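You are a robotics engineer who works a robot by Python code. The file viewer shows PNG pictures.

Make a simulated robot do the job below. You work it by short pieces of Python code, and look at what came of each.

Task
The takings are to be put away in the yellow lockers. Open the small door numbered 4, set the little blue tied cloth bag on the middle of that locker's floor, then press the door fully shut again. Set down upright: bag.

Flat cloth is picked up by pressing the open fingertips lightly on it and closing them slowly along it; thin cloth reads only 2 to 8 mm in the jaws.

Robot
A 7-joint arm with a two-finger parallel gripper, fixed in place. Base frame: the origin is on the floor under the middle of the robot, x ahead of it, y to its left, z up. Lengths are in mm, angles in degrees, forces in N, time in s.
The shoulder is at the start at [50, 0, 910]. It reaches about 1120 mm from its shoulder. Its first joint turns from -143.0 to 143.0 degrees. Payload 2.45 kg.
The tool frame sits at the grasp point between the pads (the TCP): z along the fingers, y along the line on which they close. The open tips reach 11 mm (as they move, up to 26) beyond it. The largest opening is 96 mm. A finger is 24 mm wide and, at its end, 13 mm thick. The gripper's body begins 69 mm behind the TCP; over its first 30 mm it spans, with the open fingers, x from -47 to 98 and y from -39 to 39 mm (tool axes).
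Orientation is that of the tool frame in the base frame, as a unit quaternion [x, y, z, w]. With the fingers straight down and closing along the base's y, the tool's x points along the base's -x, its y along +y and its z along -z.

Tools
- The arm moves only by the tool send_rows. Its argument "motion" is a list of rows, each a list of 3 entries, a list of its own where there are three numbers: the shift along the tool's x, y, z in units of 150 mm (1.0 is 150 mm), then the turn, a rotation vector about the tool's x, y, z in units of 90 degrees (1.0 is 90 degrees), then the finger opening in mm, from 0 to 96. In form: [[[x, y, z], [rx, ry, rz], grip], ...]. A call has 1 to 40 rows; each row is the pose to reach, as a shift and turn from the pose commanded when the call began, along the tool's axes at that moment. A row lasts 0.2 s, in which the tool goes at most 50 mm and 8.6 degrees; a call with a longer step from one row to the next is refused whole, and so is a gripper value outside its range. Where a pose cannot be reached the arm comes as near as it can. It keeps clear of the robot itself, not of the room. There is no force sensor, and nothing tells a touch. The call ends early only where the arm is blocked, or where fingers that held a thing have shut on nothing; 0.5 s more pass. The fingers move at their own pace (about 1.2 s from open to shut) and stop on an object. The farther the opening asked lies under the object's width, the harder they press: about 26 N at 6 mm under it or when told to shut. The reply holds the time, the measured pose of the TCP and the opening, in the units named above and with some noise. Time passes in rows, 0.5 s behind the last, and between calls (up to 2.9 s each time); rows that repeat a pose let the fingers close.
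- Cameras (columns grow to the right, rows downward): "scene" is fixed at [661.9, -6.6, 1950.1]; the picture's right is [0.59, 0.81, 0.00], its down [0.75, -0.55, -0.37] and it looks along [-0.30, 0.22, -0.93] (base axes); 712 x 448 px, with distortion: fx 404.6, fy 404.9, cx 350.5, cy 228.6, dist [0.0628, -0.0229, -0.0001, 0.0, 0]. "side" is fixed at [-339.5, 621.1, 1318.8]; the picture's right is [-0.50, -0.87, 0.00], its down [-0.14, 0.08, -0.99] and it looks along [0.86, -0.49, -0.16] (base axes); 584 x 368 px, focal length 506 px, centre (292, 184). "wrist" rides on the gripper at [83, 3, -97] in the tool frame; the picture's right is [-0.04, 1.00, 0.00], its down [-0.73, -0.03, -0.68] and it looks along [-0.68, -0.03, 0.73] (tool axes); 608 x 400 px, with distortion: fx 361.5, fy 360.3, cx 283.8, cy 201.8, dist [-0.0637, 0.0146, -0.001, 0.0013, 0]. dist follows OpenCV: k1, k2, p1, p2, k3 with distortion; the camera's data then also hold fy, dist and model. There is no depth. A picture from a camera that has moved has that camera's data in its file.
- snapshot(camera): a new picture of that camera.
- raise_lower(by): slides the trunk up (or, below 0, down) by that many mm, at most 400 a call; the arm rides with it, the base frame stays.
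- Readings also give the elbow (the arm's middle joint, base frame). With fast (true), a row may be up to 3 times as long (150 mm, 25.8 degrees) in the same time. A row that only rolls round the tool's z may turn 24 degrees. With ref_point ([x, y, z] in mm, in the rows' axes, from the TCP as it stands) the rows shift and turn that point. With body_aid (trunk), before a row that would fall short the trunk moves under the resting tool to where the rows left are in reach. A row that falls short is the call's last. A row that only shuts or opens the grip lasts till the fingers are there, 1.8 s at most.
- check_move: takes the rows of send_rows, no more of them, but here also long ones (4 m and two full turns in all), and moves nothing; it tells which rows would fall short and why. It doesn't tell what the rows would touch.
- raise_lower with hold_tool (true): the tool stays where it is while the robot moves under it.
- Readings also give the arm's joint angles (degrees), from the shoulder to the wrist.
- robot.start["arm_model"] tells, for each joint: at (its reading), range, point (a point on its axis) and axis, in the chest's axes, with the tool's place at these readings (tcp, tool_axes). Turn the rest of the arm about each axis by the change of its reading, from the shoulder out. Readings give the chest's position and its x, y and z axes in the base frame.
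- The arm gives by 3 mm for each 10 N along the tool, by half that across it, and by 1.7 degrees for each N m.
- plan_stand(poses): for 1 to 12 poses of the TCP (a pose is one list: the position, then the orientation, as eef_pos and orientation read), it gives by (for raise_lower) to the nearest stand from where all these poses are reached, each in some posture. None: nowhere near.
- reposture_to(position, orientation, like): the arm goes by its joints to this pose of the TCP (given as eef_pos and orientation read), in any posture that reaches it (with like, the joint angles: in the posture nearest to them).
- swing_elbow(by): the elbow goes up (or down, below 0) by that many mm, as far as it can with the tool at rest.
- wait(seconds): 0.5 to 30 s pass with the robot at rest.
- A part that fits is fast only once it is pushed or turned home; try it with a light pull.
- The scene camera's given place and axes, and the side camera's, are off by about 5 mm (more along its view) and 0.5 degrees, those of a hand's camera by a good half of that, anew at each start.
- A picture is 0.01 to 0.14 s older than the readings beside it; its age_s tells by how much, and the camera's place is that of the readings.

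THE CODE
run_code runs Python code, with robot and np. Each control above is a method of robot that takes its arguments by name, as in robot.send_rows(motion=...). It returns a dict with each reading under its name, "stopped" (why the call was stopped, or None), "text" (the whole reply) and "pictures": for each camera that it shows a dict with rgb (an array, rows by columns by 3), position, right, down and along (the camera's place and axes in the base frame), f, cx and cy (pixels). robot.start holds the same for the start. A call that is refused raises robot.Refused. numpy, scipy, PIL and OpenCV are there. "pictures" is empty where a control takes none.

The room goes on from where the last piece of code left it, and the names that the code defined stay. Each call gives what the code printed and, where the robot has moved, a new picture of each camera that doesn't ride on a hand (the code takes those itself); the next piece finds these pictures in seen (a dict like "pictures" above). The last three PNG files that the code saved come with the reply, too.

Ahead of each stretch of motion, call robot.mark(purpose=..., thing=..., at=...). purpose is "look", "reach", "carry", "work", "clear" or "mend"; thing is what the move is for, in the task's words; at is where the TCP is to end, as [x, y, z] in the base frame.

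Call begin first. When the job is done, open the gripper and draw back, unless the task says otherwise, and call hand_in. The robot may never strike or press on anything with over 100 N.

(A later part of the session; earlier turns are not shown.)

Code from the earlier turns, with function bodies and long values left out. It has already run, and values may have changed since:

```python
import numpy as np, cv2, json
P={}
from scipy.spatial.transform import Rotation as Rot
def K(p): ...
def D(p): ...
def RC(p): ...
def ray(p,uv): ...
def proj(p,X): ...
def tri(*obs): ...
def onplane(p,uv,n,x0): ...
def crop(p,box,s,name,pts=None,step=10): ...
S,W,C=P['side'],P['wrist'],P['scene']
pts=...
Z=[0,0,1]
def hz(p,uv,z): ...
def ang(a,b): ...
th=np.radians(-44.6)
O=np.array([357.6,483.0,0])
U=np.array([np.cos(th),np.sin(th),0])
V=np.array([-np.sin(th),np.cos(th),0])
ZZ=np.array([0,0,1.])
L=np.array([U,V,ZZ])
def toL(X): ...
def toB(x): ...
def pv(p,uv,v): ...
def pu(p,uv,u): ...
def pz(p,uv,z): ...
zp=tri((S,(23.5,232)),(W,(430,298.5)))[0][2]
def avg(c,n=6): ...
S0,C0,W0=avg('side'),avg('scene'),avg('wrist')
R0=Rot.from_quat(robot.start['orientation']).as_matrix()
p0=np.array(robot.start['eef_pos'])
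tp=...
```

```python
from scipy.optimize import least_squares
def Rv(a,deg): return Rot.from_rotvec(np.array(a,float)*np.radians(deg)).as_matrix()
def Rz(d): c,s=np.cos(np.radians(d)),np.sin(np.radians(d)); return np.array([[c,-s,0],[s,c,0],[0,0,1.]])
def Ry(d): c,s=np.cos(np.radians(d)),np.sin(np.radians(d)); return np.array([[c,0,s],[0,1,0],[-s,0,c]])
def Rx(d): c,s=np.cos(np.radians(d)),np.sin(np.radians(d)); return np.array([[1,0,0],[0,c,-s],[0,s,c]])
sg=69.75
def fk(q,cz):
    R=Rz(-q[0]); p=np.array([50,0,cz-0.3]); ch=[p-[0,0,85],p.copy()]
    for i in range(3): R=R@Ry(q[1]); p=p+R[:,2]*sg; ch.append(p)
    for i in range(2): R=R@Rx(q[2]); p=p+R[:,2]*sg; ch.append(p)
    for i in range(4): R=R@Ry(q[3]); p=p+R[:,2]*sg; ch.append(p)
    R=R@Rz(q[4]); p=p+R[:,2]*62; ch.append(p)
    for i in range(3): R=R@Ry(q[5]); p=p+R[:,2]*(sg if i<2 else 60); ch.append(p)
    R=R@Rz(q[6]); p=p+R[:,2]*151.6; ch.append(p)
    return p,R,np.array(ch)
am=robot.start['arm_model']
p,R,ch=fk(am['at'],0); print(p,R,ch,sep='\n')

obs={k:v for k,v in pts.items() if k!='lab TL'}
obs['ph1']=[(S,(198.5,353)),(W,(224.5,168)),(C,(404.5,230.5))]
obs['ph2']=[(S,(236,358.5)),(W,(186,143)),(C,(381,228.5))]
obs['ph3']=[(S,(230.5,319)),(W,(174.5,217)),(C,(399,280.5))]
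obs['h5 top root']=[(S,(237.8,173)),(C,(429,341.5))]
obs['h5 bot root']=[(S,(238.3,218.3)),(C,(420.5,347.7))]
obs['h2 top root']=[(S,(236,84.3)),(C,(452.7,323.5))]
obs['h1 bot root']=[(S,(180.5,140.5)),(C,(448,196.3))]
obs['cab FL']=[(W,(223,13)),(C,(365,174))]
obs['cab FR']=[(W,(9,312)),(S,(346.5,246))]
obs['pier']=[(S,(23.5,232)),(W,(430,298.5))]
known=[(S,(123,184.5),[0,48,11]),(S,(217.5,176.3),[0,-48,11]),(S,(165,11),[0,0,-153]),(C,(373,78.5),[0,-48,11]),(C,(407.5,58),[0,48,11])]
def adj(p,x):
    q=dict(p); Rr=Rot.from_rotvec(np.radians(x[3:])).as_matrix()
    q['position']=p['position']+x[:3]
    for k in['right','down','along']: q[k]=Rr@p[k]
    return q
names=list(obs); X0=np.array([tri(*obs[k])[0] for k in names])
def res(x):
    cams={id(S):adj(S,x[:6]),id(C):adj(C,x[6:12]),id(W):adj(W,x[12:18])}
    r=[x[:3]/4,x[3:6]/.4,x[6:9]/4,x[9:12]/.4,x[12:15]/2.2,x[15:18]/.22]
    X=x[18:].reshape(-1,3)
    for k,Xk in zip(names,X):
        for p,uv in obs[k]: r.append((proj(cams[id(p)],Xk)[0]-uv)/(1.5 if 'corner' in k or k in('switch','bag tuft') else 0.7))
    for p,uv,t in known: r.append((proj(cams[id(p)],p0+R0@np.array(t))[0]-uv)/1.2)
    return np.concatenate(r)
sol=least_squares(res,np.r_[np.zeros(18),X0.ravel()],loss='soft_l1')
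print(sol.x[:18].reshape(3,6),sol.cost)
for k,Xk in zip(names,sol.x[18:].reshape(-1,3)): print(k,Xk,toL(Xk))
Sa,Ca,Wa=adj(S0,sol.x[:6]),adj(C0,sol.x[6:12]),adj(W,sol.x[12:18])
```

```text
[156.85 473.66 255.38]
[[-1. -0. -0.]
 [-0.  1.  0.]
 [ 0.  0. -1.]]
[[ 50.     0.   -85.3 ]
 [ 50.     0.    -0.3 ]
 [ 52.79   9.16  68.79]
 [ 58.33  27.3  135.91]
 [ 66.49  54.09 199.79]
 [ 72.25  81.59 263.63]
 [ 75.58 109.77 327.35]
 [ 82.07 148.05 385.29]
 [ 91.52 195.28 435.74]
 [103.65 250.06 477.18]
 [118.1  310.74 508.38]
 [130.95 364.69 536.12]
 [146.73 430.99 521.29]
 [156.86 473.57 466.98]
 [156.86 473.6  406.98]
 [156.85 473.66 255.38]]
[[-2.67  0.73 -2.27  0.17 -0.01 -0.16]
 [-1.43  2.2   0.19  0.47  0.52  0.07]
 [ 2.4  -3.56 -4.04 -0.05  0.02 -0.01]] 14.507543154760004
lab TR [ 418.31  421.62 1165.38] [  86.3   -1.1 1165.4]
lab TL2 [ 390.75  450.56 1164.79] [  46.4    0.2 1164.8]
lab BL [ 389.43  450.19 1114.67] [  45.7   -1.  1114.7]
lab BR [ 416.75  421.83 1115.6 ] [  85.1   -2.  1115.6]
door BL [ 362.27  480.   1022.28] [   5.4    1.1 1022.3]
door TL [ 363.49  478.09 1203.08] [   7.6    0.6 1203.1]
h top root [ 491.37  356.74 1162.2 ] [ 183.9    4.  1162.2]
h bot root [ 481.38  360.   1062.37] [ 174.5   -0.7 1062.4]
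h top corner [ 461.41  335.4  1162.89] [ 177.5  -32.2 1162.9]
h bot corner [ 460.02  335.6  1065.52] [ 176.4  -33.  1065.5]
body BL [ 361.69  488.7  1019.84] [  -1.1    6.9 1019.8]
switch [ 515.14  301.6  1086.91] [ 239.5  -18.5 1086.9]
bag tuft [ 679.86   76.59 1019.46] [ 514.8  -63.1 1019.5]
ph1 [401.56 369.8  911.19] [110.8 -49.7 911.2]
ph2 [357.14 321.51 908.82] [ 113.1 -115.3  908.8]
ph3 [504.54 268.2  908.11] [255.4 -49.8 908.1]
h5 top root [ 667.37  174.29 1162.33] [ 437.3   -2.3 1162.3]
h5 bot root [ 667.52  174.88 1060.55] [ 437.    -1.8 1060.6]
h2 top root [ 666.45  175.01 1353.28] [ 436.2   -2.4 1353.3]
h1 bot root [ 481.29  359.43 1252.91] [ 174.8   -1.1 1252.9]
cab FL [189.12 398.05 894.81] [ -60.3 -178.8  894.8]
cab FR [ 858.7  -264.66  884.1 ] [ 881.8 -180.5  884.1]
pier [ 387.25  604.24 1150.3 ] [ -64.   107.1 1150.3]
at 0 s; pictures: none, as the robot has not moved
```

```python
def ori(psi,t,roll=0):
    ps,tt=np.radians(psi),np.radians(t)
    h=-np.sin(ps)*U+np.cos(ps)*V
    z=np.cos(tt)*h-np.sin(tt)*ZZ; x=np.sin(tt)*h+np.cos(tt)*ZZ
    return np.array([x,np.cross(z,x),z]).T@Rz(roll)
def pose(u,v,z,psi,t,roll=0): return toB([u,v,z]),ori(psi,t,roll)
def plist(P): return [float(a) for a in np.r_[P[0],Rot.from_matrix(P[1]).as_quat()]]
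rng=np.array(am['range']); mid=rng.mean(1); hw=(rng[:,1]-rng[:,0])/2; mult=np.array([1,3,2,4,1,3,1.])
def ik(P,cz,q0,wm=3.,wq=0.):
    def f(q):
        p,R,_=fk(q,cz)
        return np.r_[p-P[0],np.degrees(Rot.from_matrix(R@P[1].T).as_rotvec())*4,wm*((q-mid)/hw)**3,wq*(q-q0)*mult]
    s=least_squares(f,np.clip(q0,rng[:,0]+.01,rng[:,1]-.01),bounds=(rng[:,0],rng[:,1]),max_nfev=60)
    return s.x,np.linalg.norm(s.fun[:6])
key={'pre':(176,-110,1112,0,6),'grasp':(176,-45,1112,0,6),'mid':(80,-165,1112,-25,6),'open':(-70,-170,1112,-55,6),'round':(-50,-280,1112,-50,6),'pass':(200,-230,1030,-45,6),'prebag':(425,-155,950,-45,6),'bag':(505,-73,940,-45,6),'front':(105,-80,1090,0,6),'in':(105,90,1080,0,6)}
print(robot.plan_stand(poses=[plist(pose(*v)) for v in key.values()])['text'])
rs=np.random.RandomState(0)
import time; t0=time.time()
for cz in (440,600,760):
    print(cz)
    for k,v in key.items():
        sols=[]
        for i in range(8):
            q,e=ik(pose(*v),cz,mid+hw*rs.uniform(-.8,.8,7))
            if e<1 and not any(np.abs(q-s).max()<8 for s in sols): sols.append(q)
        sols.sort(key=lambda q:np.abs((q-mid)/hw).max())
        print('  ',k,[(q.round().astype(int).tolist(),round(float(np.abs((q-mid)/hw).max()),2)) for q in sols[:3]])
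print(time.time()-t0)
```

```text
by: None
440
   pre [([27, -5, -9, 12, -95, -25, -31], 0.63), ([-96, -5, 10, 11, 116, -22, 15], 0.71), ([82, 6, -11, -11, -67, -22, 15], 0.79)]
   grasp [([38, -3, -13, 8, -85, -24, -23], 0.61), ([72, 3, -13, -7, -73, -22, 8], 0.63), ([18, -1, -10, 8, 73, 22, 160], 0.93)]
   mid [([-87, -1, -3, 12, 115, -27, 41], 0.7), ([94, 1, 3, -11, -63, -27, 41], 0.8), ([-60, -2, -8, 11, -36, 25, -146], 0.85)]
   open []
   round []
   pass [([-60, -7, -9, 20, -51, 24, -125], 0.73), ([32, -16, -15, 20, -117, -22, -14], 0.73), ([50, -18, -11, 21, 74, 25, 157], 0.92)]
   prebag [([-44, -7, 13, 24, 86, -17, 65], 0.52), ([23, -8, -20, 23, -97, -12, -40], 0.59), ([-33, -6, 8, 24, -80, 13, -117], 0.68)]
   bag [([-42, -1, 16, 19, 86, -13, 58], 0.52), ([29, -2, -21, 18, -101, -10, -31], 0.62), ([-32, 0, 11, 19, -80, 11, -123], 0.72)]
   front [([22, -7, -13, 13, -93, -23, -27], 0.58), ([-95, -4, 10, 13, 113, -20, 26], 0.69), ([62, 6, -12, -14, 88, 24, -149], 0.87)]
   in [([-75, 10, 9, -1, 157, -22, -4], 0.96), ([-20, 10, -9, -2, -162, -22, 7], 0.99), ([-19, 11, -10, -4, 17, 24, -171], 0.99)]
600
   pre [([-2, -9, -11, 26, -90, -18, -65], 0.58), ([-11, -8, -8, 26, 79, 14, 118], 0.68), ([-68, -10, 18, 25, -81, 13, -136], 0.79)]
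   grasp [([-4, -6, -14, 23, -85, -16, -62], 0.52), ([-70, -7, 19, 23, 98, -12, 42], 0.6), ([-14, -5, -10, 23, 81, 13, 120], 0.7)]
   mid [([-75, -7, -11, 25, -51, 18, -112], 0.65), ([-20, -14, -28, 23, -121, -16, -2], 0.79), ([-2, -17, -30, 23, 83, 20, 164], 0.95)]
   open [([24, -18, -22, 7, -130, -33, 40], 0.84), ([-77, 7, -18, 10, -58, 39, -113], 0.99), ([101, -7, 17, -10, -60, -39, 68], 1.0)]
   round [([1, -20, -27, 14, -136, -30, 28], 0.86), ([-71, -2, -26, 13, -32, 36, -116], 0.93), ([-85, 0, -21, 15, 134, -37, 69], 0.96)]
   pass [([-74, -10, -17, 31, -51, 19, -98], 0.76), ([-81, -10, -12, 31, 117, -23, 88], 0.77), ([-50, -12, -36, 29, -159, -12, 32], 0.99)]
   prebag [([-10, -7, -22, 33, -34, -6, -107], 0.85), ([-24, -7, 16, 33, 51, -15, 107], 0.86)]
   bag [([-26, -1, 19, 28, 42, -14, 106], 0.68), ([-22, -1, 13, 29, -137, 11, -63], 0.83)]
   front [([-20, -9, -16, 26, -90, -13, -57], 0.59), ([-73, -8, 13, 26, 91, -13, 63], 0.6), ([-67, -8, 10, 26, -80, 10, -119], 0.69)]
   in [([-15, 0, -19, 18, -95, -9, -45], 0.58), ([-70, 1, 13, 19, -77, 8, -131], 0.76), ([-19, 0, -17, 19, 79, 8, 136], 0.79)]
760
   pre [([-31, -9, 21, 35, 37, -6, 108], 0.93), ([-26, -10, -7, 35, 124, 11, 61], 0.93), ([-25, -10, -14, 35, -56, -14, -108], 0.93)]
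   grasp [([-41, -6, 21, 33, 36, -7, 107], 0.83), ([-27, -6, -12, 33, 131, 12, 65], 0.84), ([-25, -6, -17, 33, -49, -14, -106], 0.84)]
   mid [([-90, -8, -18, 34, -63, 15, -75], 0.88), ([-93, -8, -12, 34, 107, -18, 108], 0.89)]
   open [([-82, 4, -23, 19, -39, 34, -86], 0.87), ([-89, 5, -18, 20, 133, -35, 98], 0.89)]
   round [([-101, 0, -25, 24, -32, 34, -85], 0.86)]
   pass []
   prebag []
   bag [([-10, 3, -25, 34, 12, -14, -138], 0.9), ([-14, 3, 22, 35, 10, -20, 132], 0.92), ([-12, 3, -6, 34, -164, 16, 3], 1.0)]
   front [([-49, -8, -20, 35, -34, -10, -114], 0.94), ([-51, -8, 18, 35, -141, 12, -65], 0.94), ([-49, -8, -21, 35, 145, 11, 69], 0.94)]
   in [([-32, 0, -21, 28, -29, -10, -112], 0.65), ([-63, 0, 21, 28, 32, -11, 111], 0.65), ([-62, 0, 20, 28, -148, 11, -68], 0.9)]
10.197510957717896
at 0 s; pictures: scene, side
```

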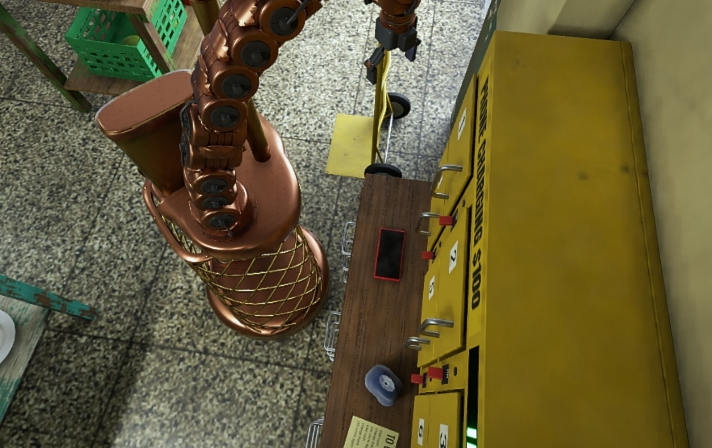

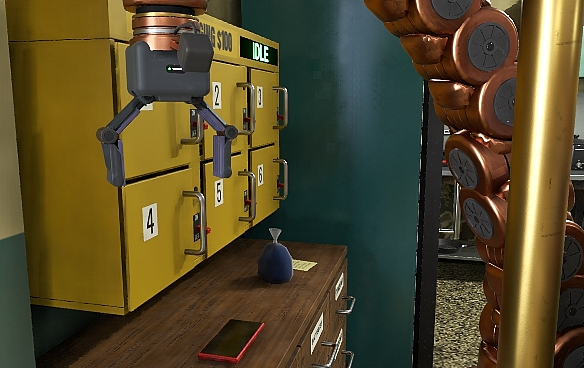

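```python
def plane_of(p,a,b):
    o,d1=ray(p,a);_,d2=ray(p,b); n=np.cross(d1,d2); return n/np.linalg.norm(n),o
n,o=plane_of(Sa,(553,0),(528,366))
print('pole',[onplane(Ca,q,n,o).round() for q in [(261,155),(250,115),(207,15),(202,0)]])
for k,v in key.items(): print(k,robot.plan_stand(poses=[plist(pose(*v))])['text'])
for psi in (-15,-25,-35,-45):
  for t in (6,30):
    print(psi,t,robot.plan_stand(poses=[plist(pose(-65,-172,1112,psi,t))])['text'],robot.plan_stand(poses=[plist(pose(-75,-250,1112,psi,t))])['text'])
crop(C0,(80,0,400,340),3,'a.png',step=20)
```

```text
pole [array([-53., 179., 893.]), array([ -59.,  190., 1067.]), array([ -44.,  173., 1384.]), array([ -45.,  174., 1414.])]
pre by: -200.0
grasp by: -200.0
mid by: -200.0
open by: None
round by: 0.0
pass by: -300.0
prebag by: -400.0
bag by: 0.0
front by: -300.0
in by: 0.0
-15 6 by: None by: None
-15 30 by: -200.0 by: None
-25 6 by: 0.0 by: 0.0
-25 30 by: 0.0 by: 0.0
-35 6 by: 0.0 by: 0.0
-35 30 by: 0.0 by: 0.0
-45 6 by: 0.0 by: 0.0
-45 30 by: 0.0 by: 0.0
at 0 s; pictures: scene, side, a.png
```

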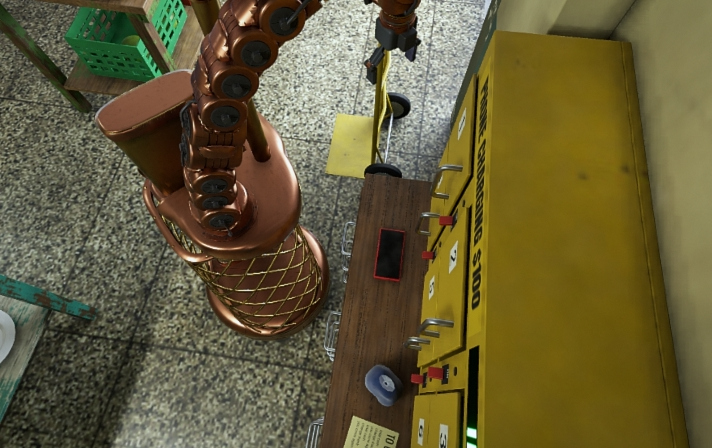

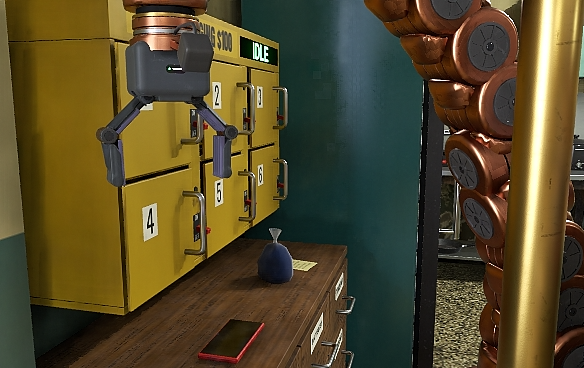

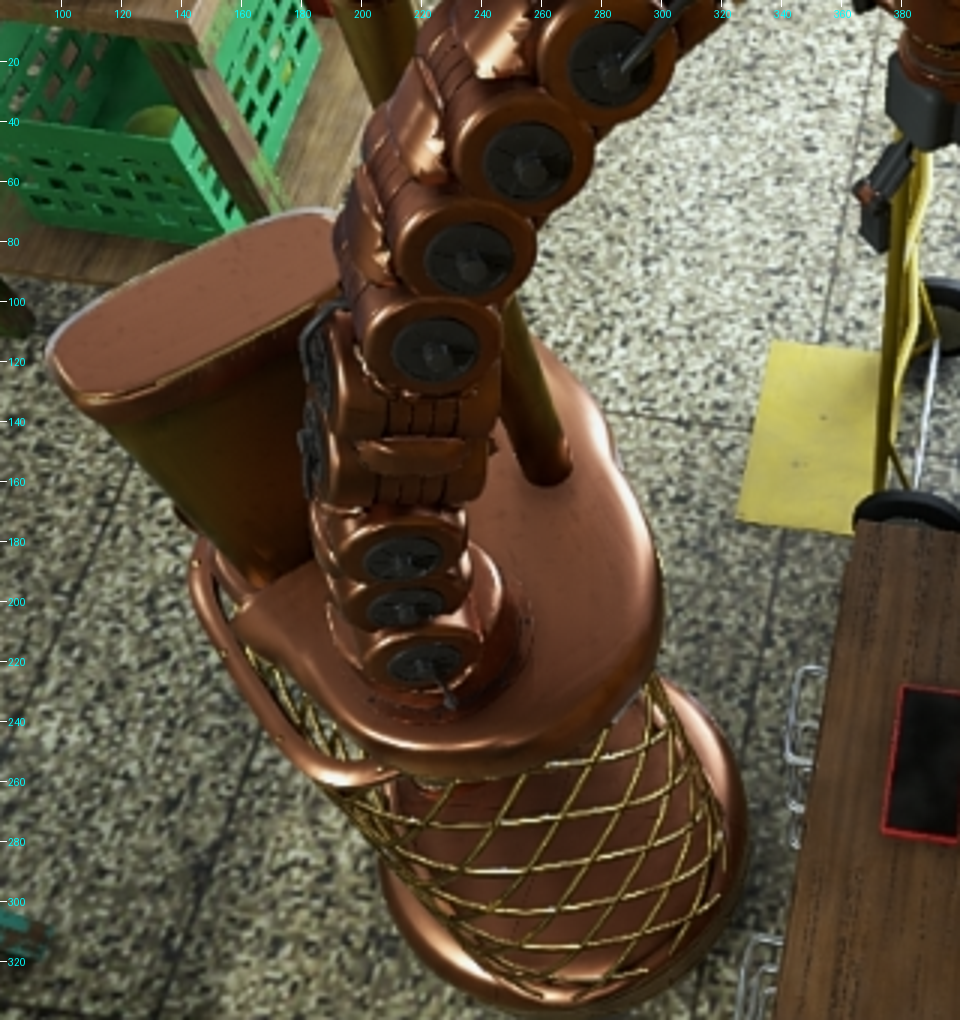

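```python
def pose(u,v,z,psi,t,roll=180): return toB([u,v,z]),ori(psi,t,roll)
T=32
key={'pre':(176,-115,1125,0,T),'grasp':(176,-42,1112,0,T),'mid':(80,-165,1112,-25,T),'open':(-65,-170,1112,-50,T),'round':(-50,-270,1112,-50,T),'pass':(200,-220,1030,-45,T),'prebag':(435,-145,975,-45,T),'bag':(505,-73,940,-45,T),'front':(105,-100,1090,0,T),'in':(105,90,1080,0,T)}
print(robot.plan_stand(poses=[plist(pose(*v)) for v in key.values()])['text'])
def dense(ch):
    return np.concatenate([np.linspace(a,b,4,endpoint=False) for a,b in zip(ch[:-2],ch[1:-1])]+[ch[-2:-1]])
def poled(q,cz):
    c=dense(fk(q,cz)[2]); return np.hypot(c[:,0]+50,c[:,1]-178).min()
for cz in (700,780,860,995):
    print(cz)
    for k,v in key.items():
        sols=[]
        for i in range(8):
            q,e=ik(pose(*v),cz,mid+hw*rs.uniform(-.8,.8,7))
            if e<1 and not any(np.abs(q-s).max()<8 for s in sols): sols.append(q)
        sols.sort(key=lambda q:np.abs((q-mid)/hw).max())
        print('  ',k,[(q.round().astype(int).tolist(),round(float(np.abs((q-mid)/hw).max()),2),int(poled(q,cz))) for q in sols[:3]])
```

```text
by: None
700
   pre [([-37, -6, 3, 22, 3, 17, -10], 0.45, 204), ([-87, -10, 20, 22, 106, -25, -147], 0.86, 204)]
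   grasp [([-38, -2, 2, 21, 5, 16, -11], 0.4, 204), ([9, -6, -19, 20, -99, -24, 136], 0.79, 77)]
   mid [([-46, -8, -17, 22, 9, 21, 28], 0.53, 55), ([-54, -7, -14, 22, -4, 21, 36], 0.53, 68), ([10, -17, -27, 22, -101, -29, 165], 0.96, 50)]
   open [([11, -13, -25, 7, -124, -37, -135], 0.94, 59), ([10, -13, -25, 7, 55, 37, 45], 0.94, 58), ([-71, 4, -17, 10, -28, 38, 72], 0.99, 4)]
   round [([-17, -13, -28, 11, 37, 37, 44], 0.94, 122), ([-61, -3, -24, 12, -5, 38, 66], 0.98, 81), ([-80, 0, -19, 14, 157, -39, -106], 1.0, 64)]
   pass [([-55, -9, -16, 29, -16, 18, 54], 0.69, 97), ([-78, -9, 0, 29, 122, -27, -98], 0.75, 146), ([-39, -11, -27, 28, -155, -18, -157], 0.94, 45)]
   prebag [([-4, -4, -13, 29, 40, 8, -17], 0.69, 125), ([-6, -4, -10, 29, 27, 7, -7], 0.69, 139), ([6, -5, -24, 28, -103, -13, 142], 0.83, 82)]
   bag [([0, 2, -12, 25, 39, 6, -17], 0.57, 182), ([-10, 2, -1, 26, -26, 5, 33], 0.58, 204), ([12, 0, -23, 24, -103, -10, 144], 0.83, 155)]
   front [([-35, -6, -7, 24, 29, 15, -17], 0.53, 144), ([-43, -6, -4, 24, 12, 14, -5], 0.53, 170), ([-48, -6, -1, 24, -1, 14, 3], 0.53, 186)]
   in [([-38, 4, -5, 16, 13, 15, -3], 0.39, 181), ([71, 2, -27, -12, 91, 22, 25], 0.81, 204), ([74, 1, -26, -12, -86, -21, -156], 0.9, 204)]
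780
   pre [([-32, -7, 1, 28, 17, 12, -23], 0.65, 204), ([-65, -10, 24, 27, 106, -19, -143], 0.83, 204)]
   grasp [([-46, -4, 9, 26, -24, 11, 7], 0.58, 204), ([-29, -3, -4, 26, 34, 11, -33], 0.58, 178)]
   mid [([-65, -7, -16, 27, -10, 16, 48], 0.65, 71)]
   open [([-73, 2, -20, 16, -18, 34, 81], 0.86, 22), ([-94, 4, -8, 18, 137, -35, -88], 0.9, 13), ([-20, -10, -34, 11, 41, 34, 56], 0.95, 70)]
   round [([-82, -2, -23, 19, -12, 34, 81], 0.88, 80)]
   pass [([-69, -9, -16, 33, -28, 16, 75], 0.87, 106)]
   prebag [([-8, -3, -17, 32, -90, -6, 120], 0.83, 112), ([-12, -3, -8, 32, 37, 1, -19], 0.83, 155), ([-12, -3, -8, 32, 12, 1, 6], 0.83, 159)]
   bag [([-7, 3, -7, 29, -16, 0, 32], 0.7, 201), ([-17, 3, 9, 29, -104, 7, 96], 0.7, 204)]
   front [([-38, -7, -11, 29, 47, 11, -32], 0.71, 127), ([-59, -7, 10, 29, -52, 12, 41], 0.71, 204), ([-42, -7, -7, 29, 31, 9, -21], 0.71, 150)]
   in [([-39, 3, -7, 21, 22, 10, -11], 0.41, 169), ([-52, 3, 3, 21, -16, 9, 12], 0.41, 196), ([-78, 1, 22, 20, 106, -15, -143], 0.83, 198)]
860
   pre [([-37, -8, 12, 32, -38, 7, 18], 0.81, 204), ([-20, -8, -17, 32, -95, -16, 110], 0.82, 92), ([-27, -8, -5, 32, 59, 10, -59], 0.82, 168)]
   grasp [([-42, -4, 12, 30, -47, 6, 27], 0.73, 204), ([-38, -4, 5, 30, -3, 5, -8], 0.74, 204), ([-29, -4, -7, 30, 65, 8, -61], 0.74, 159)]
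   mid [([-76, -7, -17, 32, -20, 13, 65], 0.82, 74), ([-88, -8, 4, 32, 110, -23, -84], 0.83, 125), ([-69, -8, -29, 32, -155, -12, -149], 0.94, 39)]
   open [([-81, 2, -20, 21, -18, 30, 92], 0.76, 31), ([-99, 4, -6, 22, 136, -32, -75], 0.83, 20), ([-56, -2, -35, 17, -164, -30, -106], 1.0, 68)]
   round [([-94, -1, -23, 24, -13, 31, 94], 0.8, 79), ([-108, 0, -10, 25, 146, -34, -71], 0.89, 39)]
   pass []
   prebag [([-15, -1, -4, 36, 27, -6, -13], 0.95, 187), ([-15, -1, -6, 36, 20, -5, -3], 0.95, 180), ([-15, -1, -8, 36, 7, -5, 14], 0.95, 167)]
   bag [([-6, 5, -14, 31, -15, -6, 43], 0.78, 200), ([-19, 4, 19, 31, -135, 12, 111], 0.82, 204), ([-1, 4, -25, 31, 141, 8, -96], 0.86, 176)]
   front [([-44, -7, -18, 34, -94, -10, 118], 0.87, 91), ([-47, -7, -8, 34, 56, 4, -45], 0.87, 149), ([-48, -7, -5, 34, 36, 3, -28], 0.87, 165)]
   in [([-39, 3, -9, 25, 47, 5, -34], 0.55, 160), ([-49, 4, 2, 25, -23, 4, 21], 0.56, 196), ([-47, 4, -1, 25, -2, 4, 4], 0.56, 190)]
995
   pre []
   grasp [([-34, -1, 1, 36, -28, -6, 18], 0.95, 204), ([-34, -1, 10, 36, 8, -5, -29], 0.95, 204), ([-34, -1, -17, 36, 130, 13, -112], 0.95, 110)]
   mid []
   open [([-89, 5, -21, 26, -17, 24, 109], 0.63, 40), ([-104, 5, -2, 27, 129, -28, -52], 0.79, 43)]
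   round [([-106, 2, -22, 30, -11, 25, 112], 0.75, 88), ([-116, 2, -3, 30, 137, -30, -45], 0.84, 8)]
   pass []
   prebag []
   bag [([-9, 10, -13, 33, 9, -13, 24], 0.87, 204), ([-11, 10, -3, 34, 13, -14, 2], 0.87, 204)]
   front []
   in [([-41, 6, -13, 29, -33, -6, 54], 0.72, 154), ([-53, 6, 11, 29, 38, -7, -54], 0.72, 191), ([-36, 5, -22, 29, 135, 9, -99], 0.83, 121)]
at 0 s; pictures: scene, side
```

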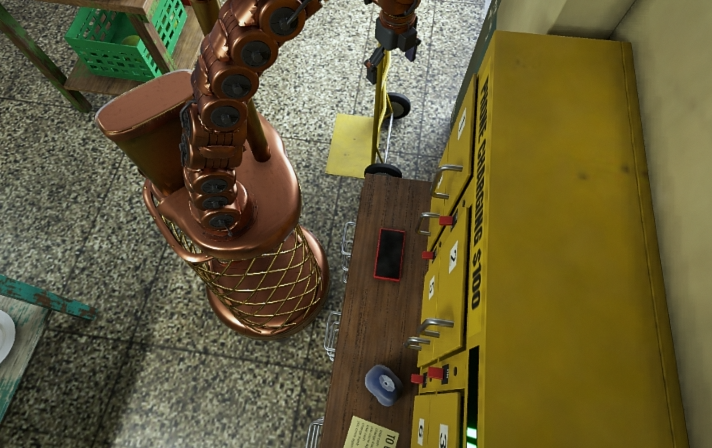

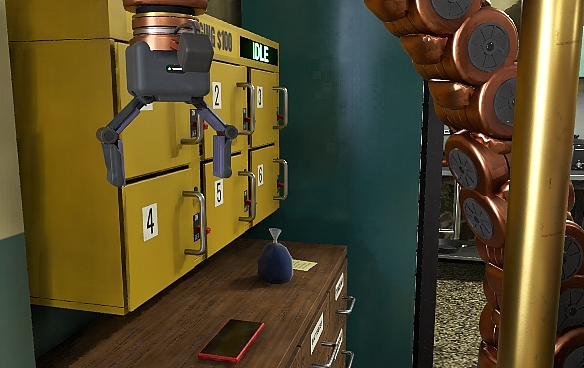

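```python
def ik(P,cz,q0,wm=3.,wq=0.,dmin=105):
    def f(q):
        p,R,ch=fk(q,cz); c=np.r_[ch[1:-1],(ch[1:-2]+ch[2:-1])/2]
        d=np.hypot(c[:,0]+50,c[:,1]-178)
        return np.r_[p-P[0],np.degrees(Rot.from_matrix(R@P[1].T).as_rotvec())*4,wm*((q-mid)/hw)**3,wq*(q-q0)*mult,0.3*np.maximum(0,dmin-d)]
    s=least_squares(f,np.clip(q0,rng[:,0]+.01,rng[:,1]-.01),bounds=(rng[:,0],rng[:,1]),max_nfev=60)
    return s.x,np.linalg.norm(s.fun[:6])
H=np.array([6.,4.]); BAR=np.array([176.,-33.])
def rot2(x,a): c,s=np.cos(np.radians(a)),np.sin(np.radians(a)); return np.array([c*x[0]-s*x[1],s*x[0]+c*x[1]])
def doorpose(al,psi,t,back=8,z=1112):
    b=H+rot2(BAR-H,-al); p=b-back*rot2([0,1],psi)
    return (p[0],p[1],z,psi,t)
for cz in (640,700,760,820):
  for psi in (-15,-25,-35):
    for t in (20,32,45):
      out=[]
      for back in (8,70):
        q,e=ik(pose(*doorpose(90,psi,t,back)),cz,np.array([-50,-3,-5,20,-20,25,30.]))
        out.append((q.round().astype(int).tolist(),round(float(e),1),int(poled(q,cz))))
      print(cz,psi,t,out)
```

```text
640 -15 20 [([-141, -7, 13, 23, -103, 38, 75], 6.2, 78), ([-141, -7, 7, 23, -88, 38, 78], 19.5, 36)]
640 -15 32 [([-141, -5, 11, 18, -93, 39, 66], 3.6, 89), ([-141, -5, 7, 19, -81, 39, 70], 15.8, 50)]
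640 -15 45 [([-133, -2, 9, 12, -78, 39, 53], 1.1, 96), ([-128, -3, 5, 14, -65, 39, 58], 13.1, 67)]
640 -25 20 [([-137, -5, 12, 21, -101, 39, 78], 11.0, 59), ([9, -21, -23, 19, 73, 30, 1], 0.4, 102)]
640 -25 32 [([-136, -3, 10, 16, -90, 39, 69], 8.9, 68), ([20, -18, -15, 15, 68, 35, 3], 0.9, 100)]
640 -25 45 [([-122, 1, 6, 11, -70, 39, 56], 8.0, 80), ([-120, -1, 3, 13, -60, 39, 62], 24.2, 47)]
640 -35 20 [([3, -16, -26, 14, 60, 28, 20], 0.4, 101), ([-31, -10, -28, 12, 24, 30, 43], 0.0, 104)]
640 -35 32 [([-126, 1, 7, 14, -83, 39, 70], 13.4, 61), ([8, -14, -19, 11, 55, 35, 25], 1.1, 100)]
640 -35 45 [([-108, 3, 2, 10, -60, 39, 59], 17.8, 70), ([18, -14, -15, 10, 62, 39, 23], 19.9, 80)]
700 -15 20 [([-137, -9, 17, 26, -105, 39, 85], 4.9, 82), ([-2, -24, -36, 23, 96, 32, -11], 12.8, 69)]
700 -15 32 [([-140, -7, 15, 22, -95, 39, 78], 1.3, 96), ([-141, -7, 10, 23, -82, 39, 82], 14.1, 54)]
700 -15 45 [([-119, -3, 8, 17, -65, 35, 63], 0.3, 102), ([-136, -5, 9, 18, -71, 39, 73], 8.2, 75)]
700 -25 20 [([-133, -6, 14, 24, -99, 39, 89], 9.4, 65), ([-32, -16, -36, 19, 56, 26, 22], 3.9, 94)]
700 -25 32 [([-134, -4, 13, 20, -90, 39, 81], 5.6, 77), ([9, -21, -25, 19, 76, 34, 0], 0.4, 102)]
700 -25 45 [([-130, -2, 11, 16, -77, 39, 71], 1.4, 94), ([-129, -3, 7, 17, -66, 39, 76], 15.4, 58)]
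700 -35 20 [([-18, -15, -35, 16, 56, 26, 28], 0.2, 104), ([-53, -8, -32, 16, 13, 28, 53], 0.0, 103)]
700 -35 32 [([-127, -1, 10, 18, -83, 39, 83], 8.6, 71), ([-23, -12, -28, 13, 41, 32, 37], 0.0, 104)]
700 -35 45 [([-119, 1, 7, 14, -68, 39, 73], 5.7, 85), ([10, -15, -20, 12, 64, 38, 22], 3.5, 95)]
760 -15 20 [([-130, -9, 21, 29, -107, 39, 94], 4.1, 84), ([-79, -9, -36, 25, 21, 20, 43], 18.0, 52)]
760 -15 32 [([-132, -8, 18, 25, -94, 38, 87], 0.7, 100), ([-139, -9, 14, 26, -84, 39, 93], 12.8, 57)]
760 -15 45 [([-110, -4, 7, 22, -59, 31, 71], 0.1, 103), ([-138, -7, 13, 22, -75, 39, 85], 5.3, 82)]
760 -25 20 [([-61, -8, -36, 23, 25, 20, 44], 10.9, 65), ([-74, -8, -36, 23, 17, 22, 52], 6.6, 82)]
760 -25 32 [([-132, -6, 16, 24, -91, 39, 92], 3.1, 85), ([-34, -15, -36, 19, 57, 29, 22], 6.7, 89)]
760 -25 45 [([-123, -3, 12, 20, -72, 37, 81], 0.3, 102), ([-133, -4, 11, 20, -71, 39, 89], 9.9, 69)]
760 -35 20 [([-56, -7, -36, 20, 20, 23, 53], 3.9, 80), ([-71, -6, -34, 20, 6, 26, 64], 0.2, 102)]
760 -35 32 [([-13, -16, -36, 17, 68, 30, 23], 1.8, 101), ([-41, -11, -34, 16, 38, 30, 43], 0.1, 103)]
760 -35 45 [([-126, -2, 12, 18, -75, 39, 87], 0.5, 101), ([-11, -15, -29, 15, 61, 35, 27], 0.0, 104)]
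820 -15 20 [([-120, -9, 26, 32, -111, 39, 102], 3.5, 86), ([-130, -9, 19, 33, -96, 39, 108], 18.2, 42)]
820 -15 32 [([-122, -8, 20, 29, -93, 35, 96], 0.4, 101), ([-135, -9, 19, 29, -88, 39, 102], 11.8, 60)]
820 -15 45 [([-104, -5, 7, 25, -57, 28, 78], 0.1, 104), ([-136, -9, 18, 26, -80, 39, 95], 3.5, 86)]
820 -25 20 [([-80, -5, -36, 27, 12, 18, 60], 11.9, 61), ([-92, -5, -36, 27, 7, 20, 66], 7.4, 80)]
820 -25 32 [([-128, -6, 20, 27, -94, 39, 102], 1.7, 93), ([-72, -8, -36, 24, 28, 24, 47], 8.9, 76)]
820 -25 45 [([-113, -4, 11, 24, -66, 33, 89], 0.2, 103), ([-134, -6, 16, 24, -76, 39, 100], 6.2, 79)]
820 -35 20 [([-74, -4, -36, 24, 9, 21, 67], 4.8, 77), ([-85, -4, -34, 24, 2, 24, 74], 0.3, 101)]
820 -35 32 [([-55, -7, -36, 21, 30, 25, 49], 5.5, 71), ([-64, -7, -36, 21, 26, 27, 55], 1.2, 95)]
820 -35 45 [([-115, -2, 10, 22, -66, 35, 95], 0.2, 103), ([-29, -13, -36, 17, 59, 33, 33], 1.9, 98)]
at 0 s; pictures: none, as the robot has not moved
```

```python
for cz in (620,690,760):
  for psi in (10,0,-8):
    for t in (32,45,55):
      out=[]
      for back in (8,70):
        q,e=ik(pose(*doorpose(90,psi,t,back)),cz,np.array([-90,-3,5,20,-40,25,50.]))
        out.append((q.round().astype(int).tolist(),round(float(e),1),int(poled(q,cz))))
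      print(cz,psi,t,out)
```

```text
620 10 32 [([-55, -6, -7, 18, 11, 23, 5], 0.0, 109), ([-58, -8, -7, 19, 10, 24, 6], 0.0, 106)]
620 10 45 [([-58, -2, -5, 12, 6, 31, 8], 0.0, 120), ([-58, -5, -5, 14, 7, 32, 8], 0.0, 112)]
620 10 55 [([-63, 2, -3, 6, -1, 39, 10], 0.2, 135), ([-60, -1, -4, 8, 4, 38, 10], 0.1, 119)]
620 0 32 [([-101, -4, 2, 17, -48, 28, 43], 0.1, 103), ([-141, -8, 6, 19, -77, 37, 59], 3.7, 89)]
620 0 45 [([-82, -1, -1, 11, -23, 33, 26], 0.1, 104), ([-129, -4, 5, 13, -62, 38, 45], 1.1, 96)]
620 0 55 [([-71, 3, -3, 6, -11, 39, 20], 3.9, 115), ([-84, 0, -2, 8, -19, 39, 26], 4.2, 97)]
620 -8 32 [([-139, -6, 10, 17, -89, 37, 59], 1.0, 98), ([-141, -6, 6, 18, -79, 38, 63], 10.9, 64)]
620 -8 45 [([-121, -1, 6, 10, -65, 37, 42], 0.5, 101), ([-130, -3, 5, 13, -65, 39, 50], 7.9, 79)]
620 -8 55 [([-77, 3, -3, 6, -19, 39, 28], 9.6, 101), ([-91, 0, -2, 9, -28, 39, 35], 14.2, 83)]
690 10 32 [([-58, -8, -9, 23, 16, 18, 2], 0.0, 105), ([-63, -11, -10, 24, 13, 19, 5], 0.0, 105)]
690 10 45 [([-58, -5, -6, 18, 9, 25, 6], 0.0, 115), ([-61, -7, -7, 20, 8, 26, 7], 0.0, 110)]
690 10 55 [([-60, -2, -4, 14, 5, 31, 8], 0.0, 126), ([-61, -5, -5, 16, 6, 32, 9], 0.0, 117)]
690 0 32 [([-96, -6, 1, 23, -47, 23, 52], 0.1, 104), ([-141, -10, 9, 24, -79, 36, 72], 3.0, 92)]
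690 0 45 [([-79, -4, -3, 18, -19, 27, 31], 0.0, 104), ([-123, -7, 6, 19, -57, 34, 56], 0.6, 100)]
690 0 55 [([-61, -1, -6, 13, 1, 32, 19], 0.0, 104), ([-92, -4, 0, 16, -25, 34, 36], 0.1, 104)]
690 -8 32 [([-126, -7, 10, 22, -80, 33, 70], 0.5, 101), ([-141, -9, 9, 23, -80, 38, 77], 9.6, 68)]
690 -8 45 [([-103, -3, 4, 17, -47, 31, 50], 0.1, 104), ([-139, -7, 9, 19, -72, 39, 68], 3.9, 85)]
690 -8 55 [([-78, 0, -2, 13, -18, 34, 34], 0.1, 104), ([-126, -4, 7, 15, -57, 39, 56], 0.6, 101)]
760 10 32 [([-65, -9, -11, 28, 18, 13, 2], 0.0, 104), ([-71, -12, -13, 29, 17, 14, 5], 0.0, 104)]
760 10 45 [([-59, -6, -9, 23, 15, 20, 3], 0.0, 107), ([-63, -9, -9, 25, 13, 21, 5], 0.0, 107)]
760 10 55 [([-60, -4, -6, 20, 8, 26, 7], 0.0, 120), ([-63, -7, -6, 22, 8, 26, 8], 0.0, 114)]
760 0 32 [([-94, -8, 1, 27, -51, 20, 63], 0.0, 104), ([-141, -13, 16, 28, -88, 38, 85], 2.3, 94)]
760 0 45 [([-79, -5, -3, 23, -19, 22, 36], 0.0, 104), ([-117, -9, 8, 24, -57, 31, 66], 0.4, 101)]
760 0 55 [([-66, -3, -6, 19, 0, 27, 22], 0.0, 104), ([-89, -6, -1, 21, -22, 28, 40], 0.1, 104)]
760 -8 32 [([-117, -8, 12, 26, -79, 30, 81], 0.3, 102), ([-141, -11, 15, 27, -86, 39, 89], 8.3, 72)]
760 -8 45 [([-97, -4, 3, 22, -44, 27, 58], 0.1, 104), ([-141, -9, 14, 23, -77, 39, 82], 1.9, 90)]
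760 -8 55 [([-78, -2, -3, 19, -16, 28, 39], 0.0, 104), ([-114, -5, 7, 20, -48, 34, 64], 0.2, 103)]
at 0 s; pictures: none, as the robot has not moved
```

```python
seq=[(176+12,-110,1150,10,42)]+[doorpose(a,10-5*a/88,42,z=1108) for a in (0,22,44,66,88)]+[doorpose(88,5,42,70,1118),(30,-240,1120,5,42),(150,-200,1120,-10,38),(300,-190,1110,-30,35),(420,-160,1000,-45,33),(505,-73,940,-45,33),(450,-130,990,-40,33),(280,-140,1090,-20,33),(105,-110,1092,0,33),(105,90,1080,0,33)]
for cz in (870,780,700):
    q=np.array([-40,-5,0,25,0,15,0.]); print(cz)
    for v in seq:
        q,e=ik(pose(*v),cz,q,wq=.01); print('  ',np.round(v),q.round(),round(e,1),int(poled(q,cz)))
print(robot.plan_stand(poses=[plist(pose(*v)) for v in seq[:10]])['text'])
print(robot.plan_stand(poses=[plist(pose(*v)) for v in seq[4:]])['text'])
```

```text
870
   [ 188 -110 1150   10   42] [-35.  -5.  11.  27.  -7.  14. -20.] 0.0 204
   [ 177.  -41. 1108.   10.   42.] [-39.  -2.  11.  27.  -8.  11. -18.] 0.0 204
   [ 151. -102. 1108.    9.   42.] [-39.  -5.  10.  30. -11.  10. -11.] 0.0 204
   [ 104. -149. 1108.    8.   42.] [-46.  -8.   5.  32.  -9.  10.  -2.] 0.0 204
   [  42. -174. 1108.    6.   42.] [-61.  -9.  -4.  32.   0.  10.   8.] 0.0 160
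   [ -24. -175. 1108.    5.   42.] [-75.  -8.  -9.  31.  -1.  11.  25.] 0.0 104
   [ -19. -237. 1118.    5.   42.] [-90. -10.  -5.  32. -27.  15.  50.] 0.1 104
   [  30 -240 1120    5   42] [-77. -12.  -3.  33. -19.  14.  34.] 0.0 142
   [ 150 -200 1120  -10   38] [-49. -12.   0.  34. -22.  10.  28.] 0.1 192
   [ 300 -190 1110  -30   35] [-25.  -9.   0.  34. -24.   6.  28.] 0.1 203
   [ 420 -160 1000  -45   33] [-16.  -3. -10.  36.  -6.  -3.  30.] 0.1 149
   [505 -73 940 -45  33] [ -7.   5. -11.  31.  -8.  -5.  33.] 0.0 204
   [ 450 -130  990  -40   33] [ -9.  -0.  -6.  34. -17.  -5.  29.] 0.1 181
   [ 280 -140 1090  -20   33] [-24.  -7.   3.  34. -22.   3.  18.] 0.1 203
   [ 105 -110 1092    0   33] [-49.  -7.  -0.  34. -19.   3.  21.] 0.1 190
   [ 105   90 1080    0   33] [-49.   4.   1.  25. -19.   4.  18.] 0.0 196
780
   [ 188 -110 1150   10   42] [-39.  -4.   8.  21.  -1.  20. -20.] 0.0 204
   [ 177.  -41. 1108.   10.   42.] [-41.  -1.   8.  22.  -1.  17. -20.] 0.0 204
   [ 151. -102. 1108.    9.   42.] [-41.  -5.   6.  25.  -0.  16. -15.] 0.0 204
   [ 104. -149. 1108.    8.   42.] [-45.  -7.   2.  26.   3.  16.  -9.] 0.0 204
   [  42. -174. 1108.    6.   42.] [-54.  -8.  -5.  27.  10.  17.  -1.] 0.0 152
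   [ -24. -175. 1108.    5.   42.] [-69.  -7.  -8.  26.   1.  17.  18.] 0.0 104
   [ -19. -237. 1118.    5.   42.] [-87.  -9.  -4.  27. -22.  21.  39.] 0.1 104
   [  30 -240 1120    5   42] [-70. -11.  -4.  27.  -8.  19.  20.] 0.0 140
   [ 150 -200 1120  -10   38] [-48. -11.  -1.  28. -11.  16.  16.] 0.0 188
   [ 300 -190 1110  -30   35] [-25.  -9.   0.  29. -14.  13.  17.] 0.0 203
   [ 420 -160 1000  -45   33] [-13.  -4.  -6.  32.  -9.   3.  24.] 0.0 162
   [505 -73 940 -45  33] [-7.  3. -6. 29. -9.  0. 24.] 0.0 204
   [ 450 -130  990  -40   33] [ -9.  -2.  -1.  31. -13.   2.  17.] 0.0 191
   [ 280 -140 1090  -20   33] [-27.  -7.   3.  29. -12.   9.   8.] 0.0 203
   [ 105 -110 1092    0   33] [-49.  -7.   0.  29.  -7.   9.   9.] 0.0 191
   [ 105   90 1080    0   33] [-48.   4.   1.  21.  -6.  10.   6.] 0.0 195
700
   [ 188 -110 1150   10   42] [-41.  -2.   7.  15.   1.  26. -19.] 0.0 204
   [ 177.  -41. 1108.   10.   42.] [-42.   0.   6.  16.   2.  23. -19.] 0.0 203
   [ 151. -102. 1108.    9.   42.] [-42.  -3.   4.  19.   2.  22. -15.] 0.0 204
   [ 104. -149. 1108.    8.   42.] [-45.  -6.   1.  21.   4.  22.  -8.] 0.0 204
   [  42. -174. 1108.    6.   42.] [-52.  -7.  -4.  21.   7.  22.   1.] 0.0 154
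   [ -24. -175. 1108.    5.   42.] [-64.  -6.  -7.  20.   2.  23.  15.] 0.0 104
   [ -19. -237. 1118.    5.   42.] [-86.  -7.  -3.  21. -21.  26.  32.] 0.1 104
   [  30 -240 1120    5   42] [-65.  -9.  -4.  22.  -4.  24.  14.] 0.0 138
   [ 150 -200 1120  -10   38] [-45.  -9.  -1.  23.  -6.  21.  10.] 0.0 186
   [ 300 -190 1110  -30   35] [-25.  -7.   0.  23. -10.  18.  12.] 0.0 203
   [ 420 -160 1000  -45   33] [-12.  -4.  -4.  28.  -8.   9.  19.] 0.0 172
   [505 -73 940 -45  33] [-7.  2. -4. 25. -8.  6. 18.] 0.0 204
   [ 450 -130  990  -40   33] [-10.  -2.  -0.  27. -10.   8.  11.] 0.0 195
   [ 280 -140 1090  -20   33] [-27.  -6.   2.  24.  -5.  15.   2.] 0.0 203
   [ 105 -110 1092    0   33] [-46.  -6.  -2.  24.   3.  15.   1.] 0.0 182
   [ 105   90 1080    0   33] [-44.   4.  -2.  16.   3.  16.   1.] 0.0 190
by: -100.0
by: -100.0
at 0 s; pictures: scene, side
```

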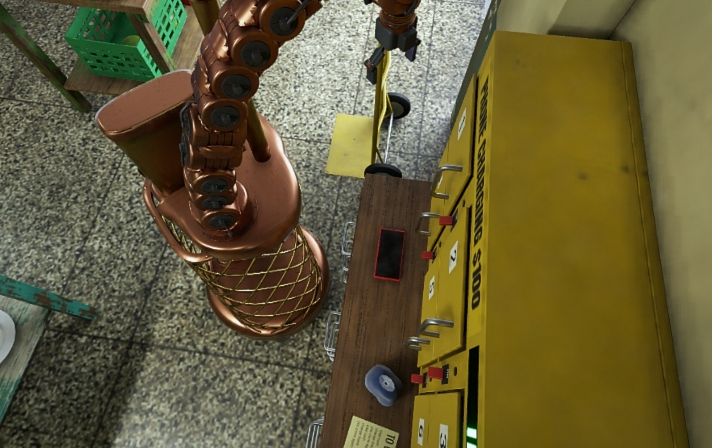

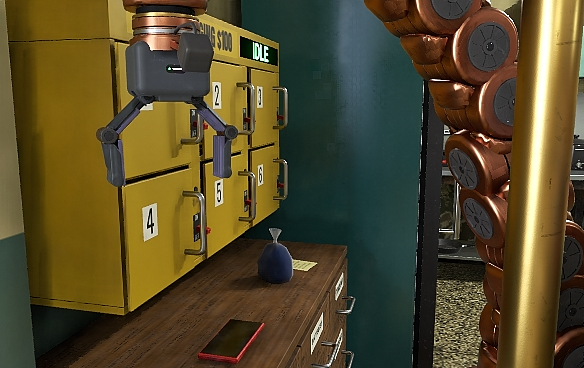

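```python
from scipy.interpolate import PchipInterpolator, CubicSpline
def params(p,R):
    x=(np.array(p)-O)@L.T; z=L@R[:,2]; y=L@R[:,1]
    psi=np.degrees(np.arctan2(-y[1],-y[0])); h=np.array([-np.sin(np.radians(psi)),np.cos(np.radians(psi))])
    return np.r_[x,psi,np.degrees(np.arctan2(-z[2],z[:2]@h))]
def meas(r): return np.array(r['eef_pos']),Rot.from_quat(r['orientation']).as_matrix()
def show(r): print('t',r['time_s'],'pose',params(*meas(r)),'gap',r['finger_gap'],'q',r['joint angles'],'cz',r['chest position'][2],'stopped',r['stopped'])
def rows_of(vs,cur):
    p0,R0=pose(*cur[:5]); out=[]
    for v in vs:
        p,R=pose(*v[:5])
        out.append([[float(a) for a in R0.T@(p-p0)/150],[float(a) for a in np.degrees(Rot.from_matrix(R0.T@R).as_rotvec())/90],float(np.clip(v[5],0,96))])
    return out
def ease(n,r=0.25):
    t=np.linspace(0,1,2001); v=np.minimum(1,np.minimum(t,1-t)/r+0.08); s=np.cumsum(v); s=(s-s[0])/(s[-1]-s[0])
    return np.interp(np.arange(1,n+1)/n,t,s)
def path(cur,wps,mm=32,deg=6):
    A=np.array([cur]+[list(w) for w in wps],float)
    def ln(A): d=np.diff(A,axis=0); return np.r_[0,np.cumsum(np.maximum(np.hypot(np.linalg.norm(d[:,:3],axis=1)/mm,np.linalg.norm(d[:,3:5],axis=1)/deg),1e-4))]
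    s=ln(A); B=PchipInterpolator(s,A)(np.linspace(0,s[-1],400)); s=ln(B)
    n=max(2,int(np.ceil(s[-1]*1.25))); e=ease(n)*s[-1]
    return np.array([np.interp(e,s,B[:,i]) for i in range(6)]).T
def send(vs,**kw):
    global cur,last
    r=robot.send_rows(motion=rows_of(vs,cur),**kw); last=r
    if r['stopped']: print(r['text']); cur=np.r_[params(*meas(r)),vs[-1][5]]
    else: cur=np.array(vs[-1],float)
    show(r); return r
def mark(purpose,thing,v): robot.mark(purpose=purpose,thing=thing,at=[round(float(a),1) for a in toB(v[:3])])
pre=(189,-115,1145,10,42,40)
mark('reach','handle of door 4',(-137,-148,1119))
r=robot.raise_lower(by=-130); show(r); print(r['text'])
cur=np.r_[params(*meas(r)),96]
vs=path(cur,[(30,-150,1135,-17,65,68),pre])
print(len(vs))
test=list(vs)+[list(v)+[10] for v in seq[1:10]]
print(robot.check_move(motion=rows_of(test,cur))['text'])
```

```text
t 2.2 pose [-136.44 -147.33 1119.8   -45.4    90.  ] gap 95.8 q [-73.7, 7.9, -1.8, 9.9, 3.6, 38.9, 76.7] cz 865.5 stopped None
time_s: 2.2
eef_pos: [157.0, 473.9, 1119.8]
orientation: [0.0, 1.0, 0.0, 0.0]
finger_gap: 95.8
joint angles: [-73.7, 7.9, -1.8, 9.9, 3.6, 38.9, 76.7]
elbow: [103.8, 248.4, 1343.6]
trunk travel left (down, up): [-440.0, 200.0]
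chest position: [-0.7, 0.6, 865.5]
chest axes: [[1.0, 0.0, 0.0], [0.0, 1.0, -0.0003], [0.0, 0.0003, 1.0]]
21
every row is in reach
at 2 s; pictures: scene, side
```

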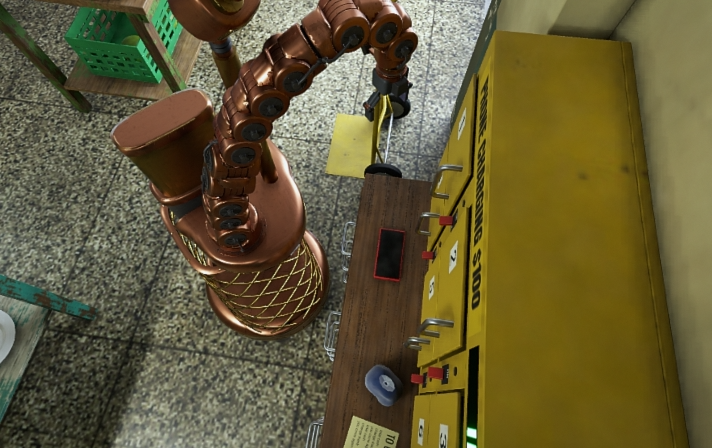

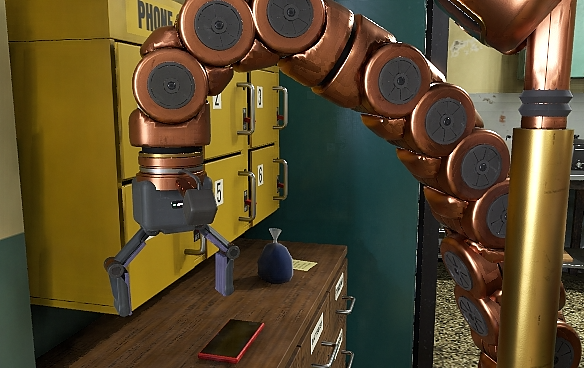

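```python
W1=avg('wrist'); S1=avg('side',3); r1=r
mark('reach','handle of door 4',pre)
r=send(vs); r2=r
W2=avg('wrist'); S2=avg('side',3); C2=avg('scene',3)
def full(p,name,pts=None,s=2): crop(p,(0,0,p['rgb'].shape[1],p['rgb'].shape[0]),s,name,pts,step=50)
model=np.array([toB(x) for x in [(176,-33,1162),(176,-33,1062),(176,0,1162),(176,0,1062),(5,0,1022),(5,0,1203),(209,0,1022),(209,0,1203)]])
full(W1,'a.png',proj(W1,model)); full(W2,'b.png',proj(W2,model))
```

```text
t 7.2 pose [ 187.57 -116.15 1144.8     9.81   41.92] gap 40.4 q [-48.0, -6.9, 22.3, 26.6, -45.9, 16.9, 5.4] cz 863.9 stopped None
at 7 s; pictures: scene, side, a.png, b.png
```

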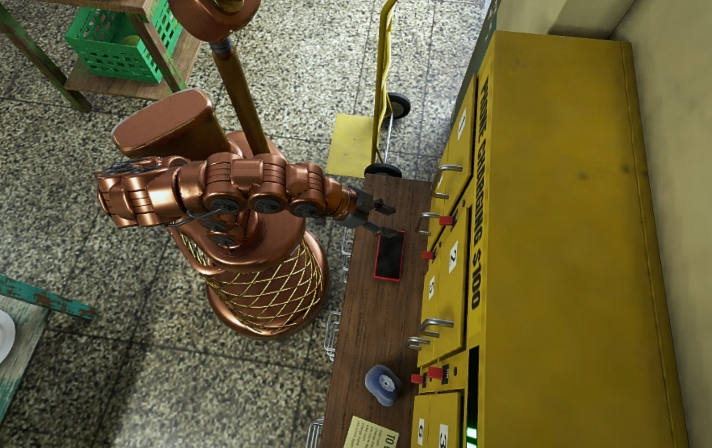

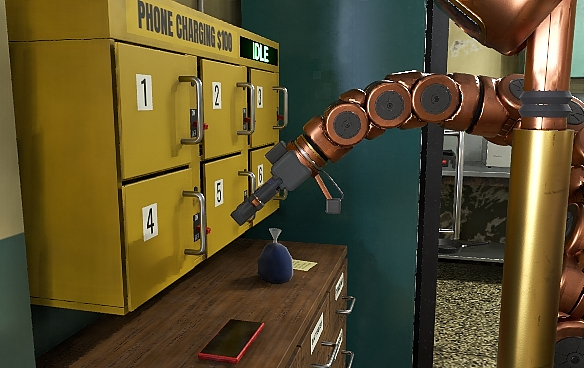

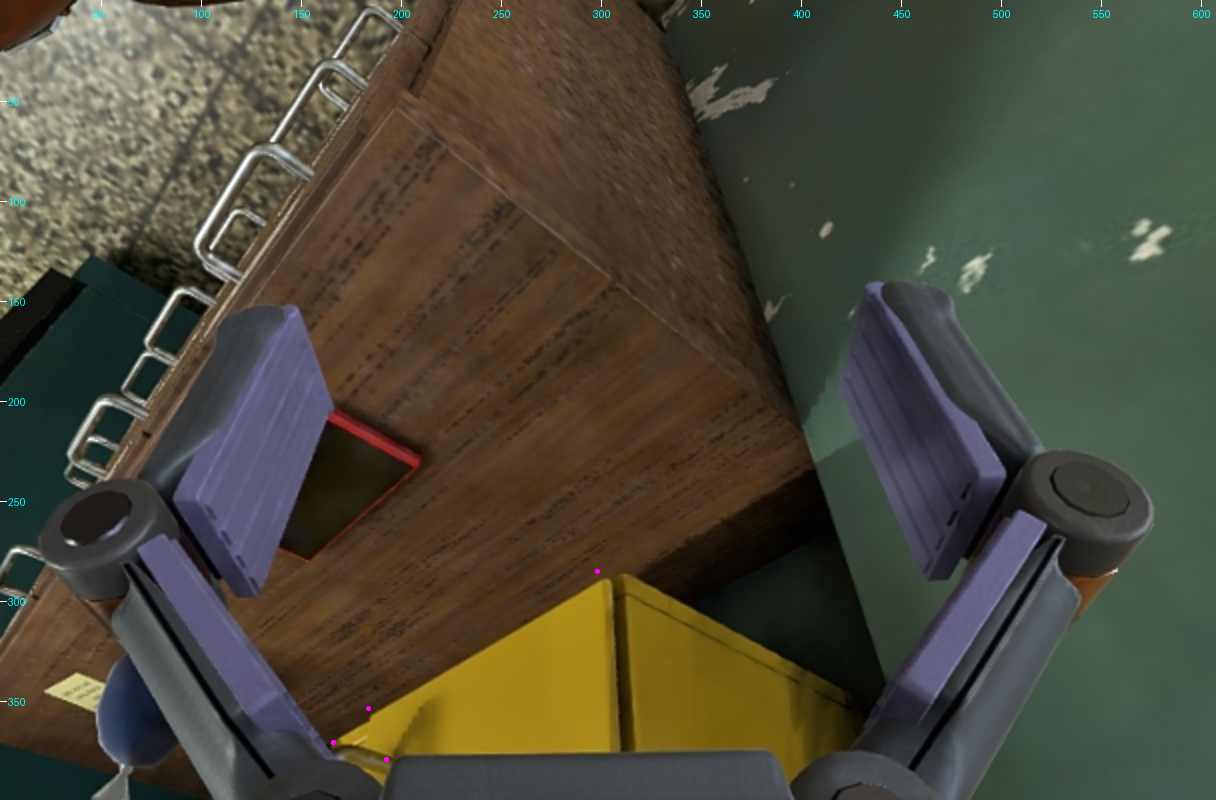

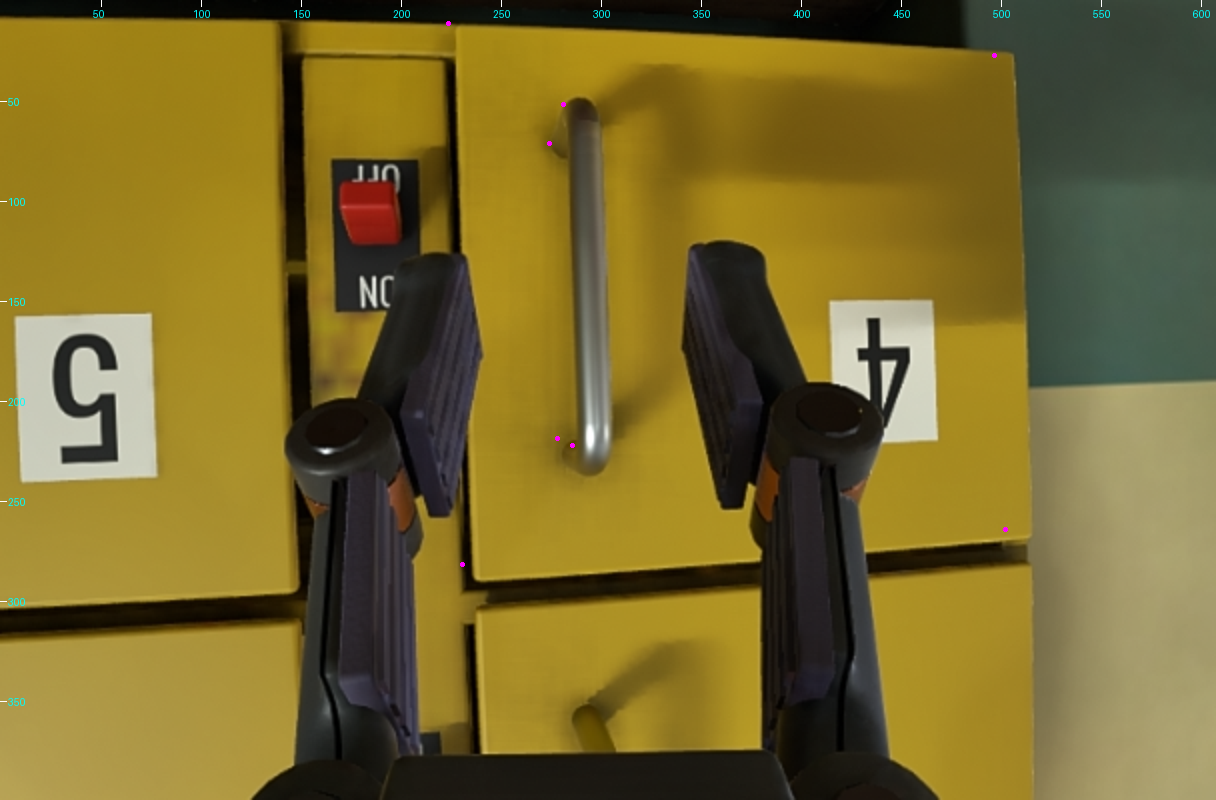

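```python
crop(W2,(130,0,330,320),4,'a.png')
crop(W2,(390,0,530,320),4,'b.png')
crop(S2,(220,100,370,240),7,'c.png')
```

```text
at 7 s; pictures: a.png, b.png, c.png
```

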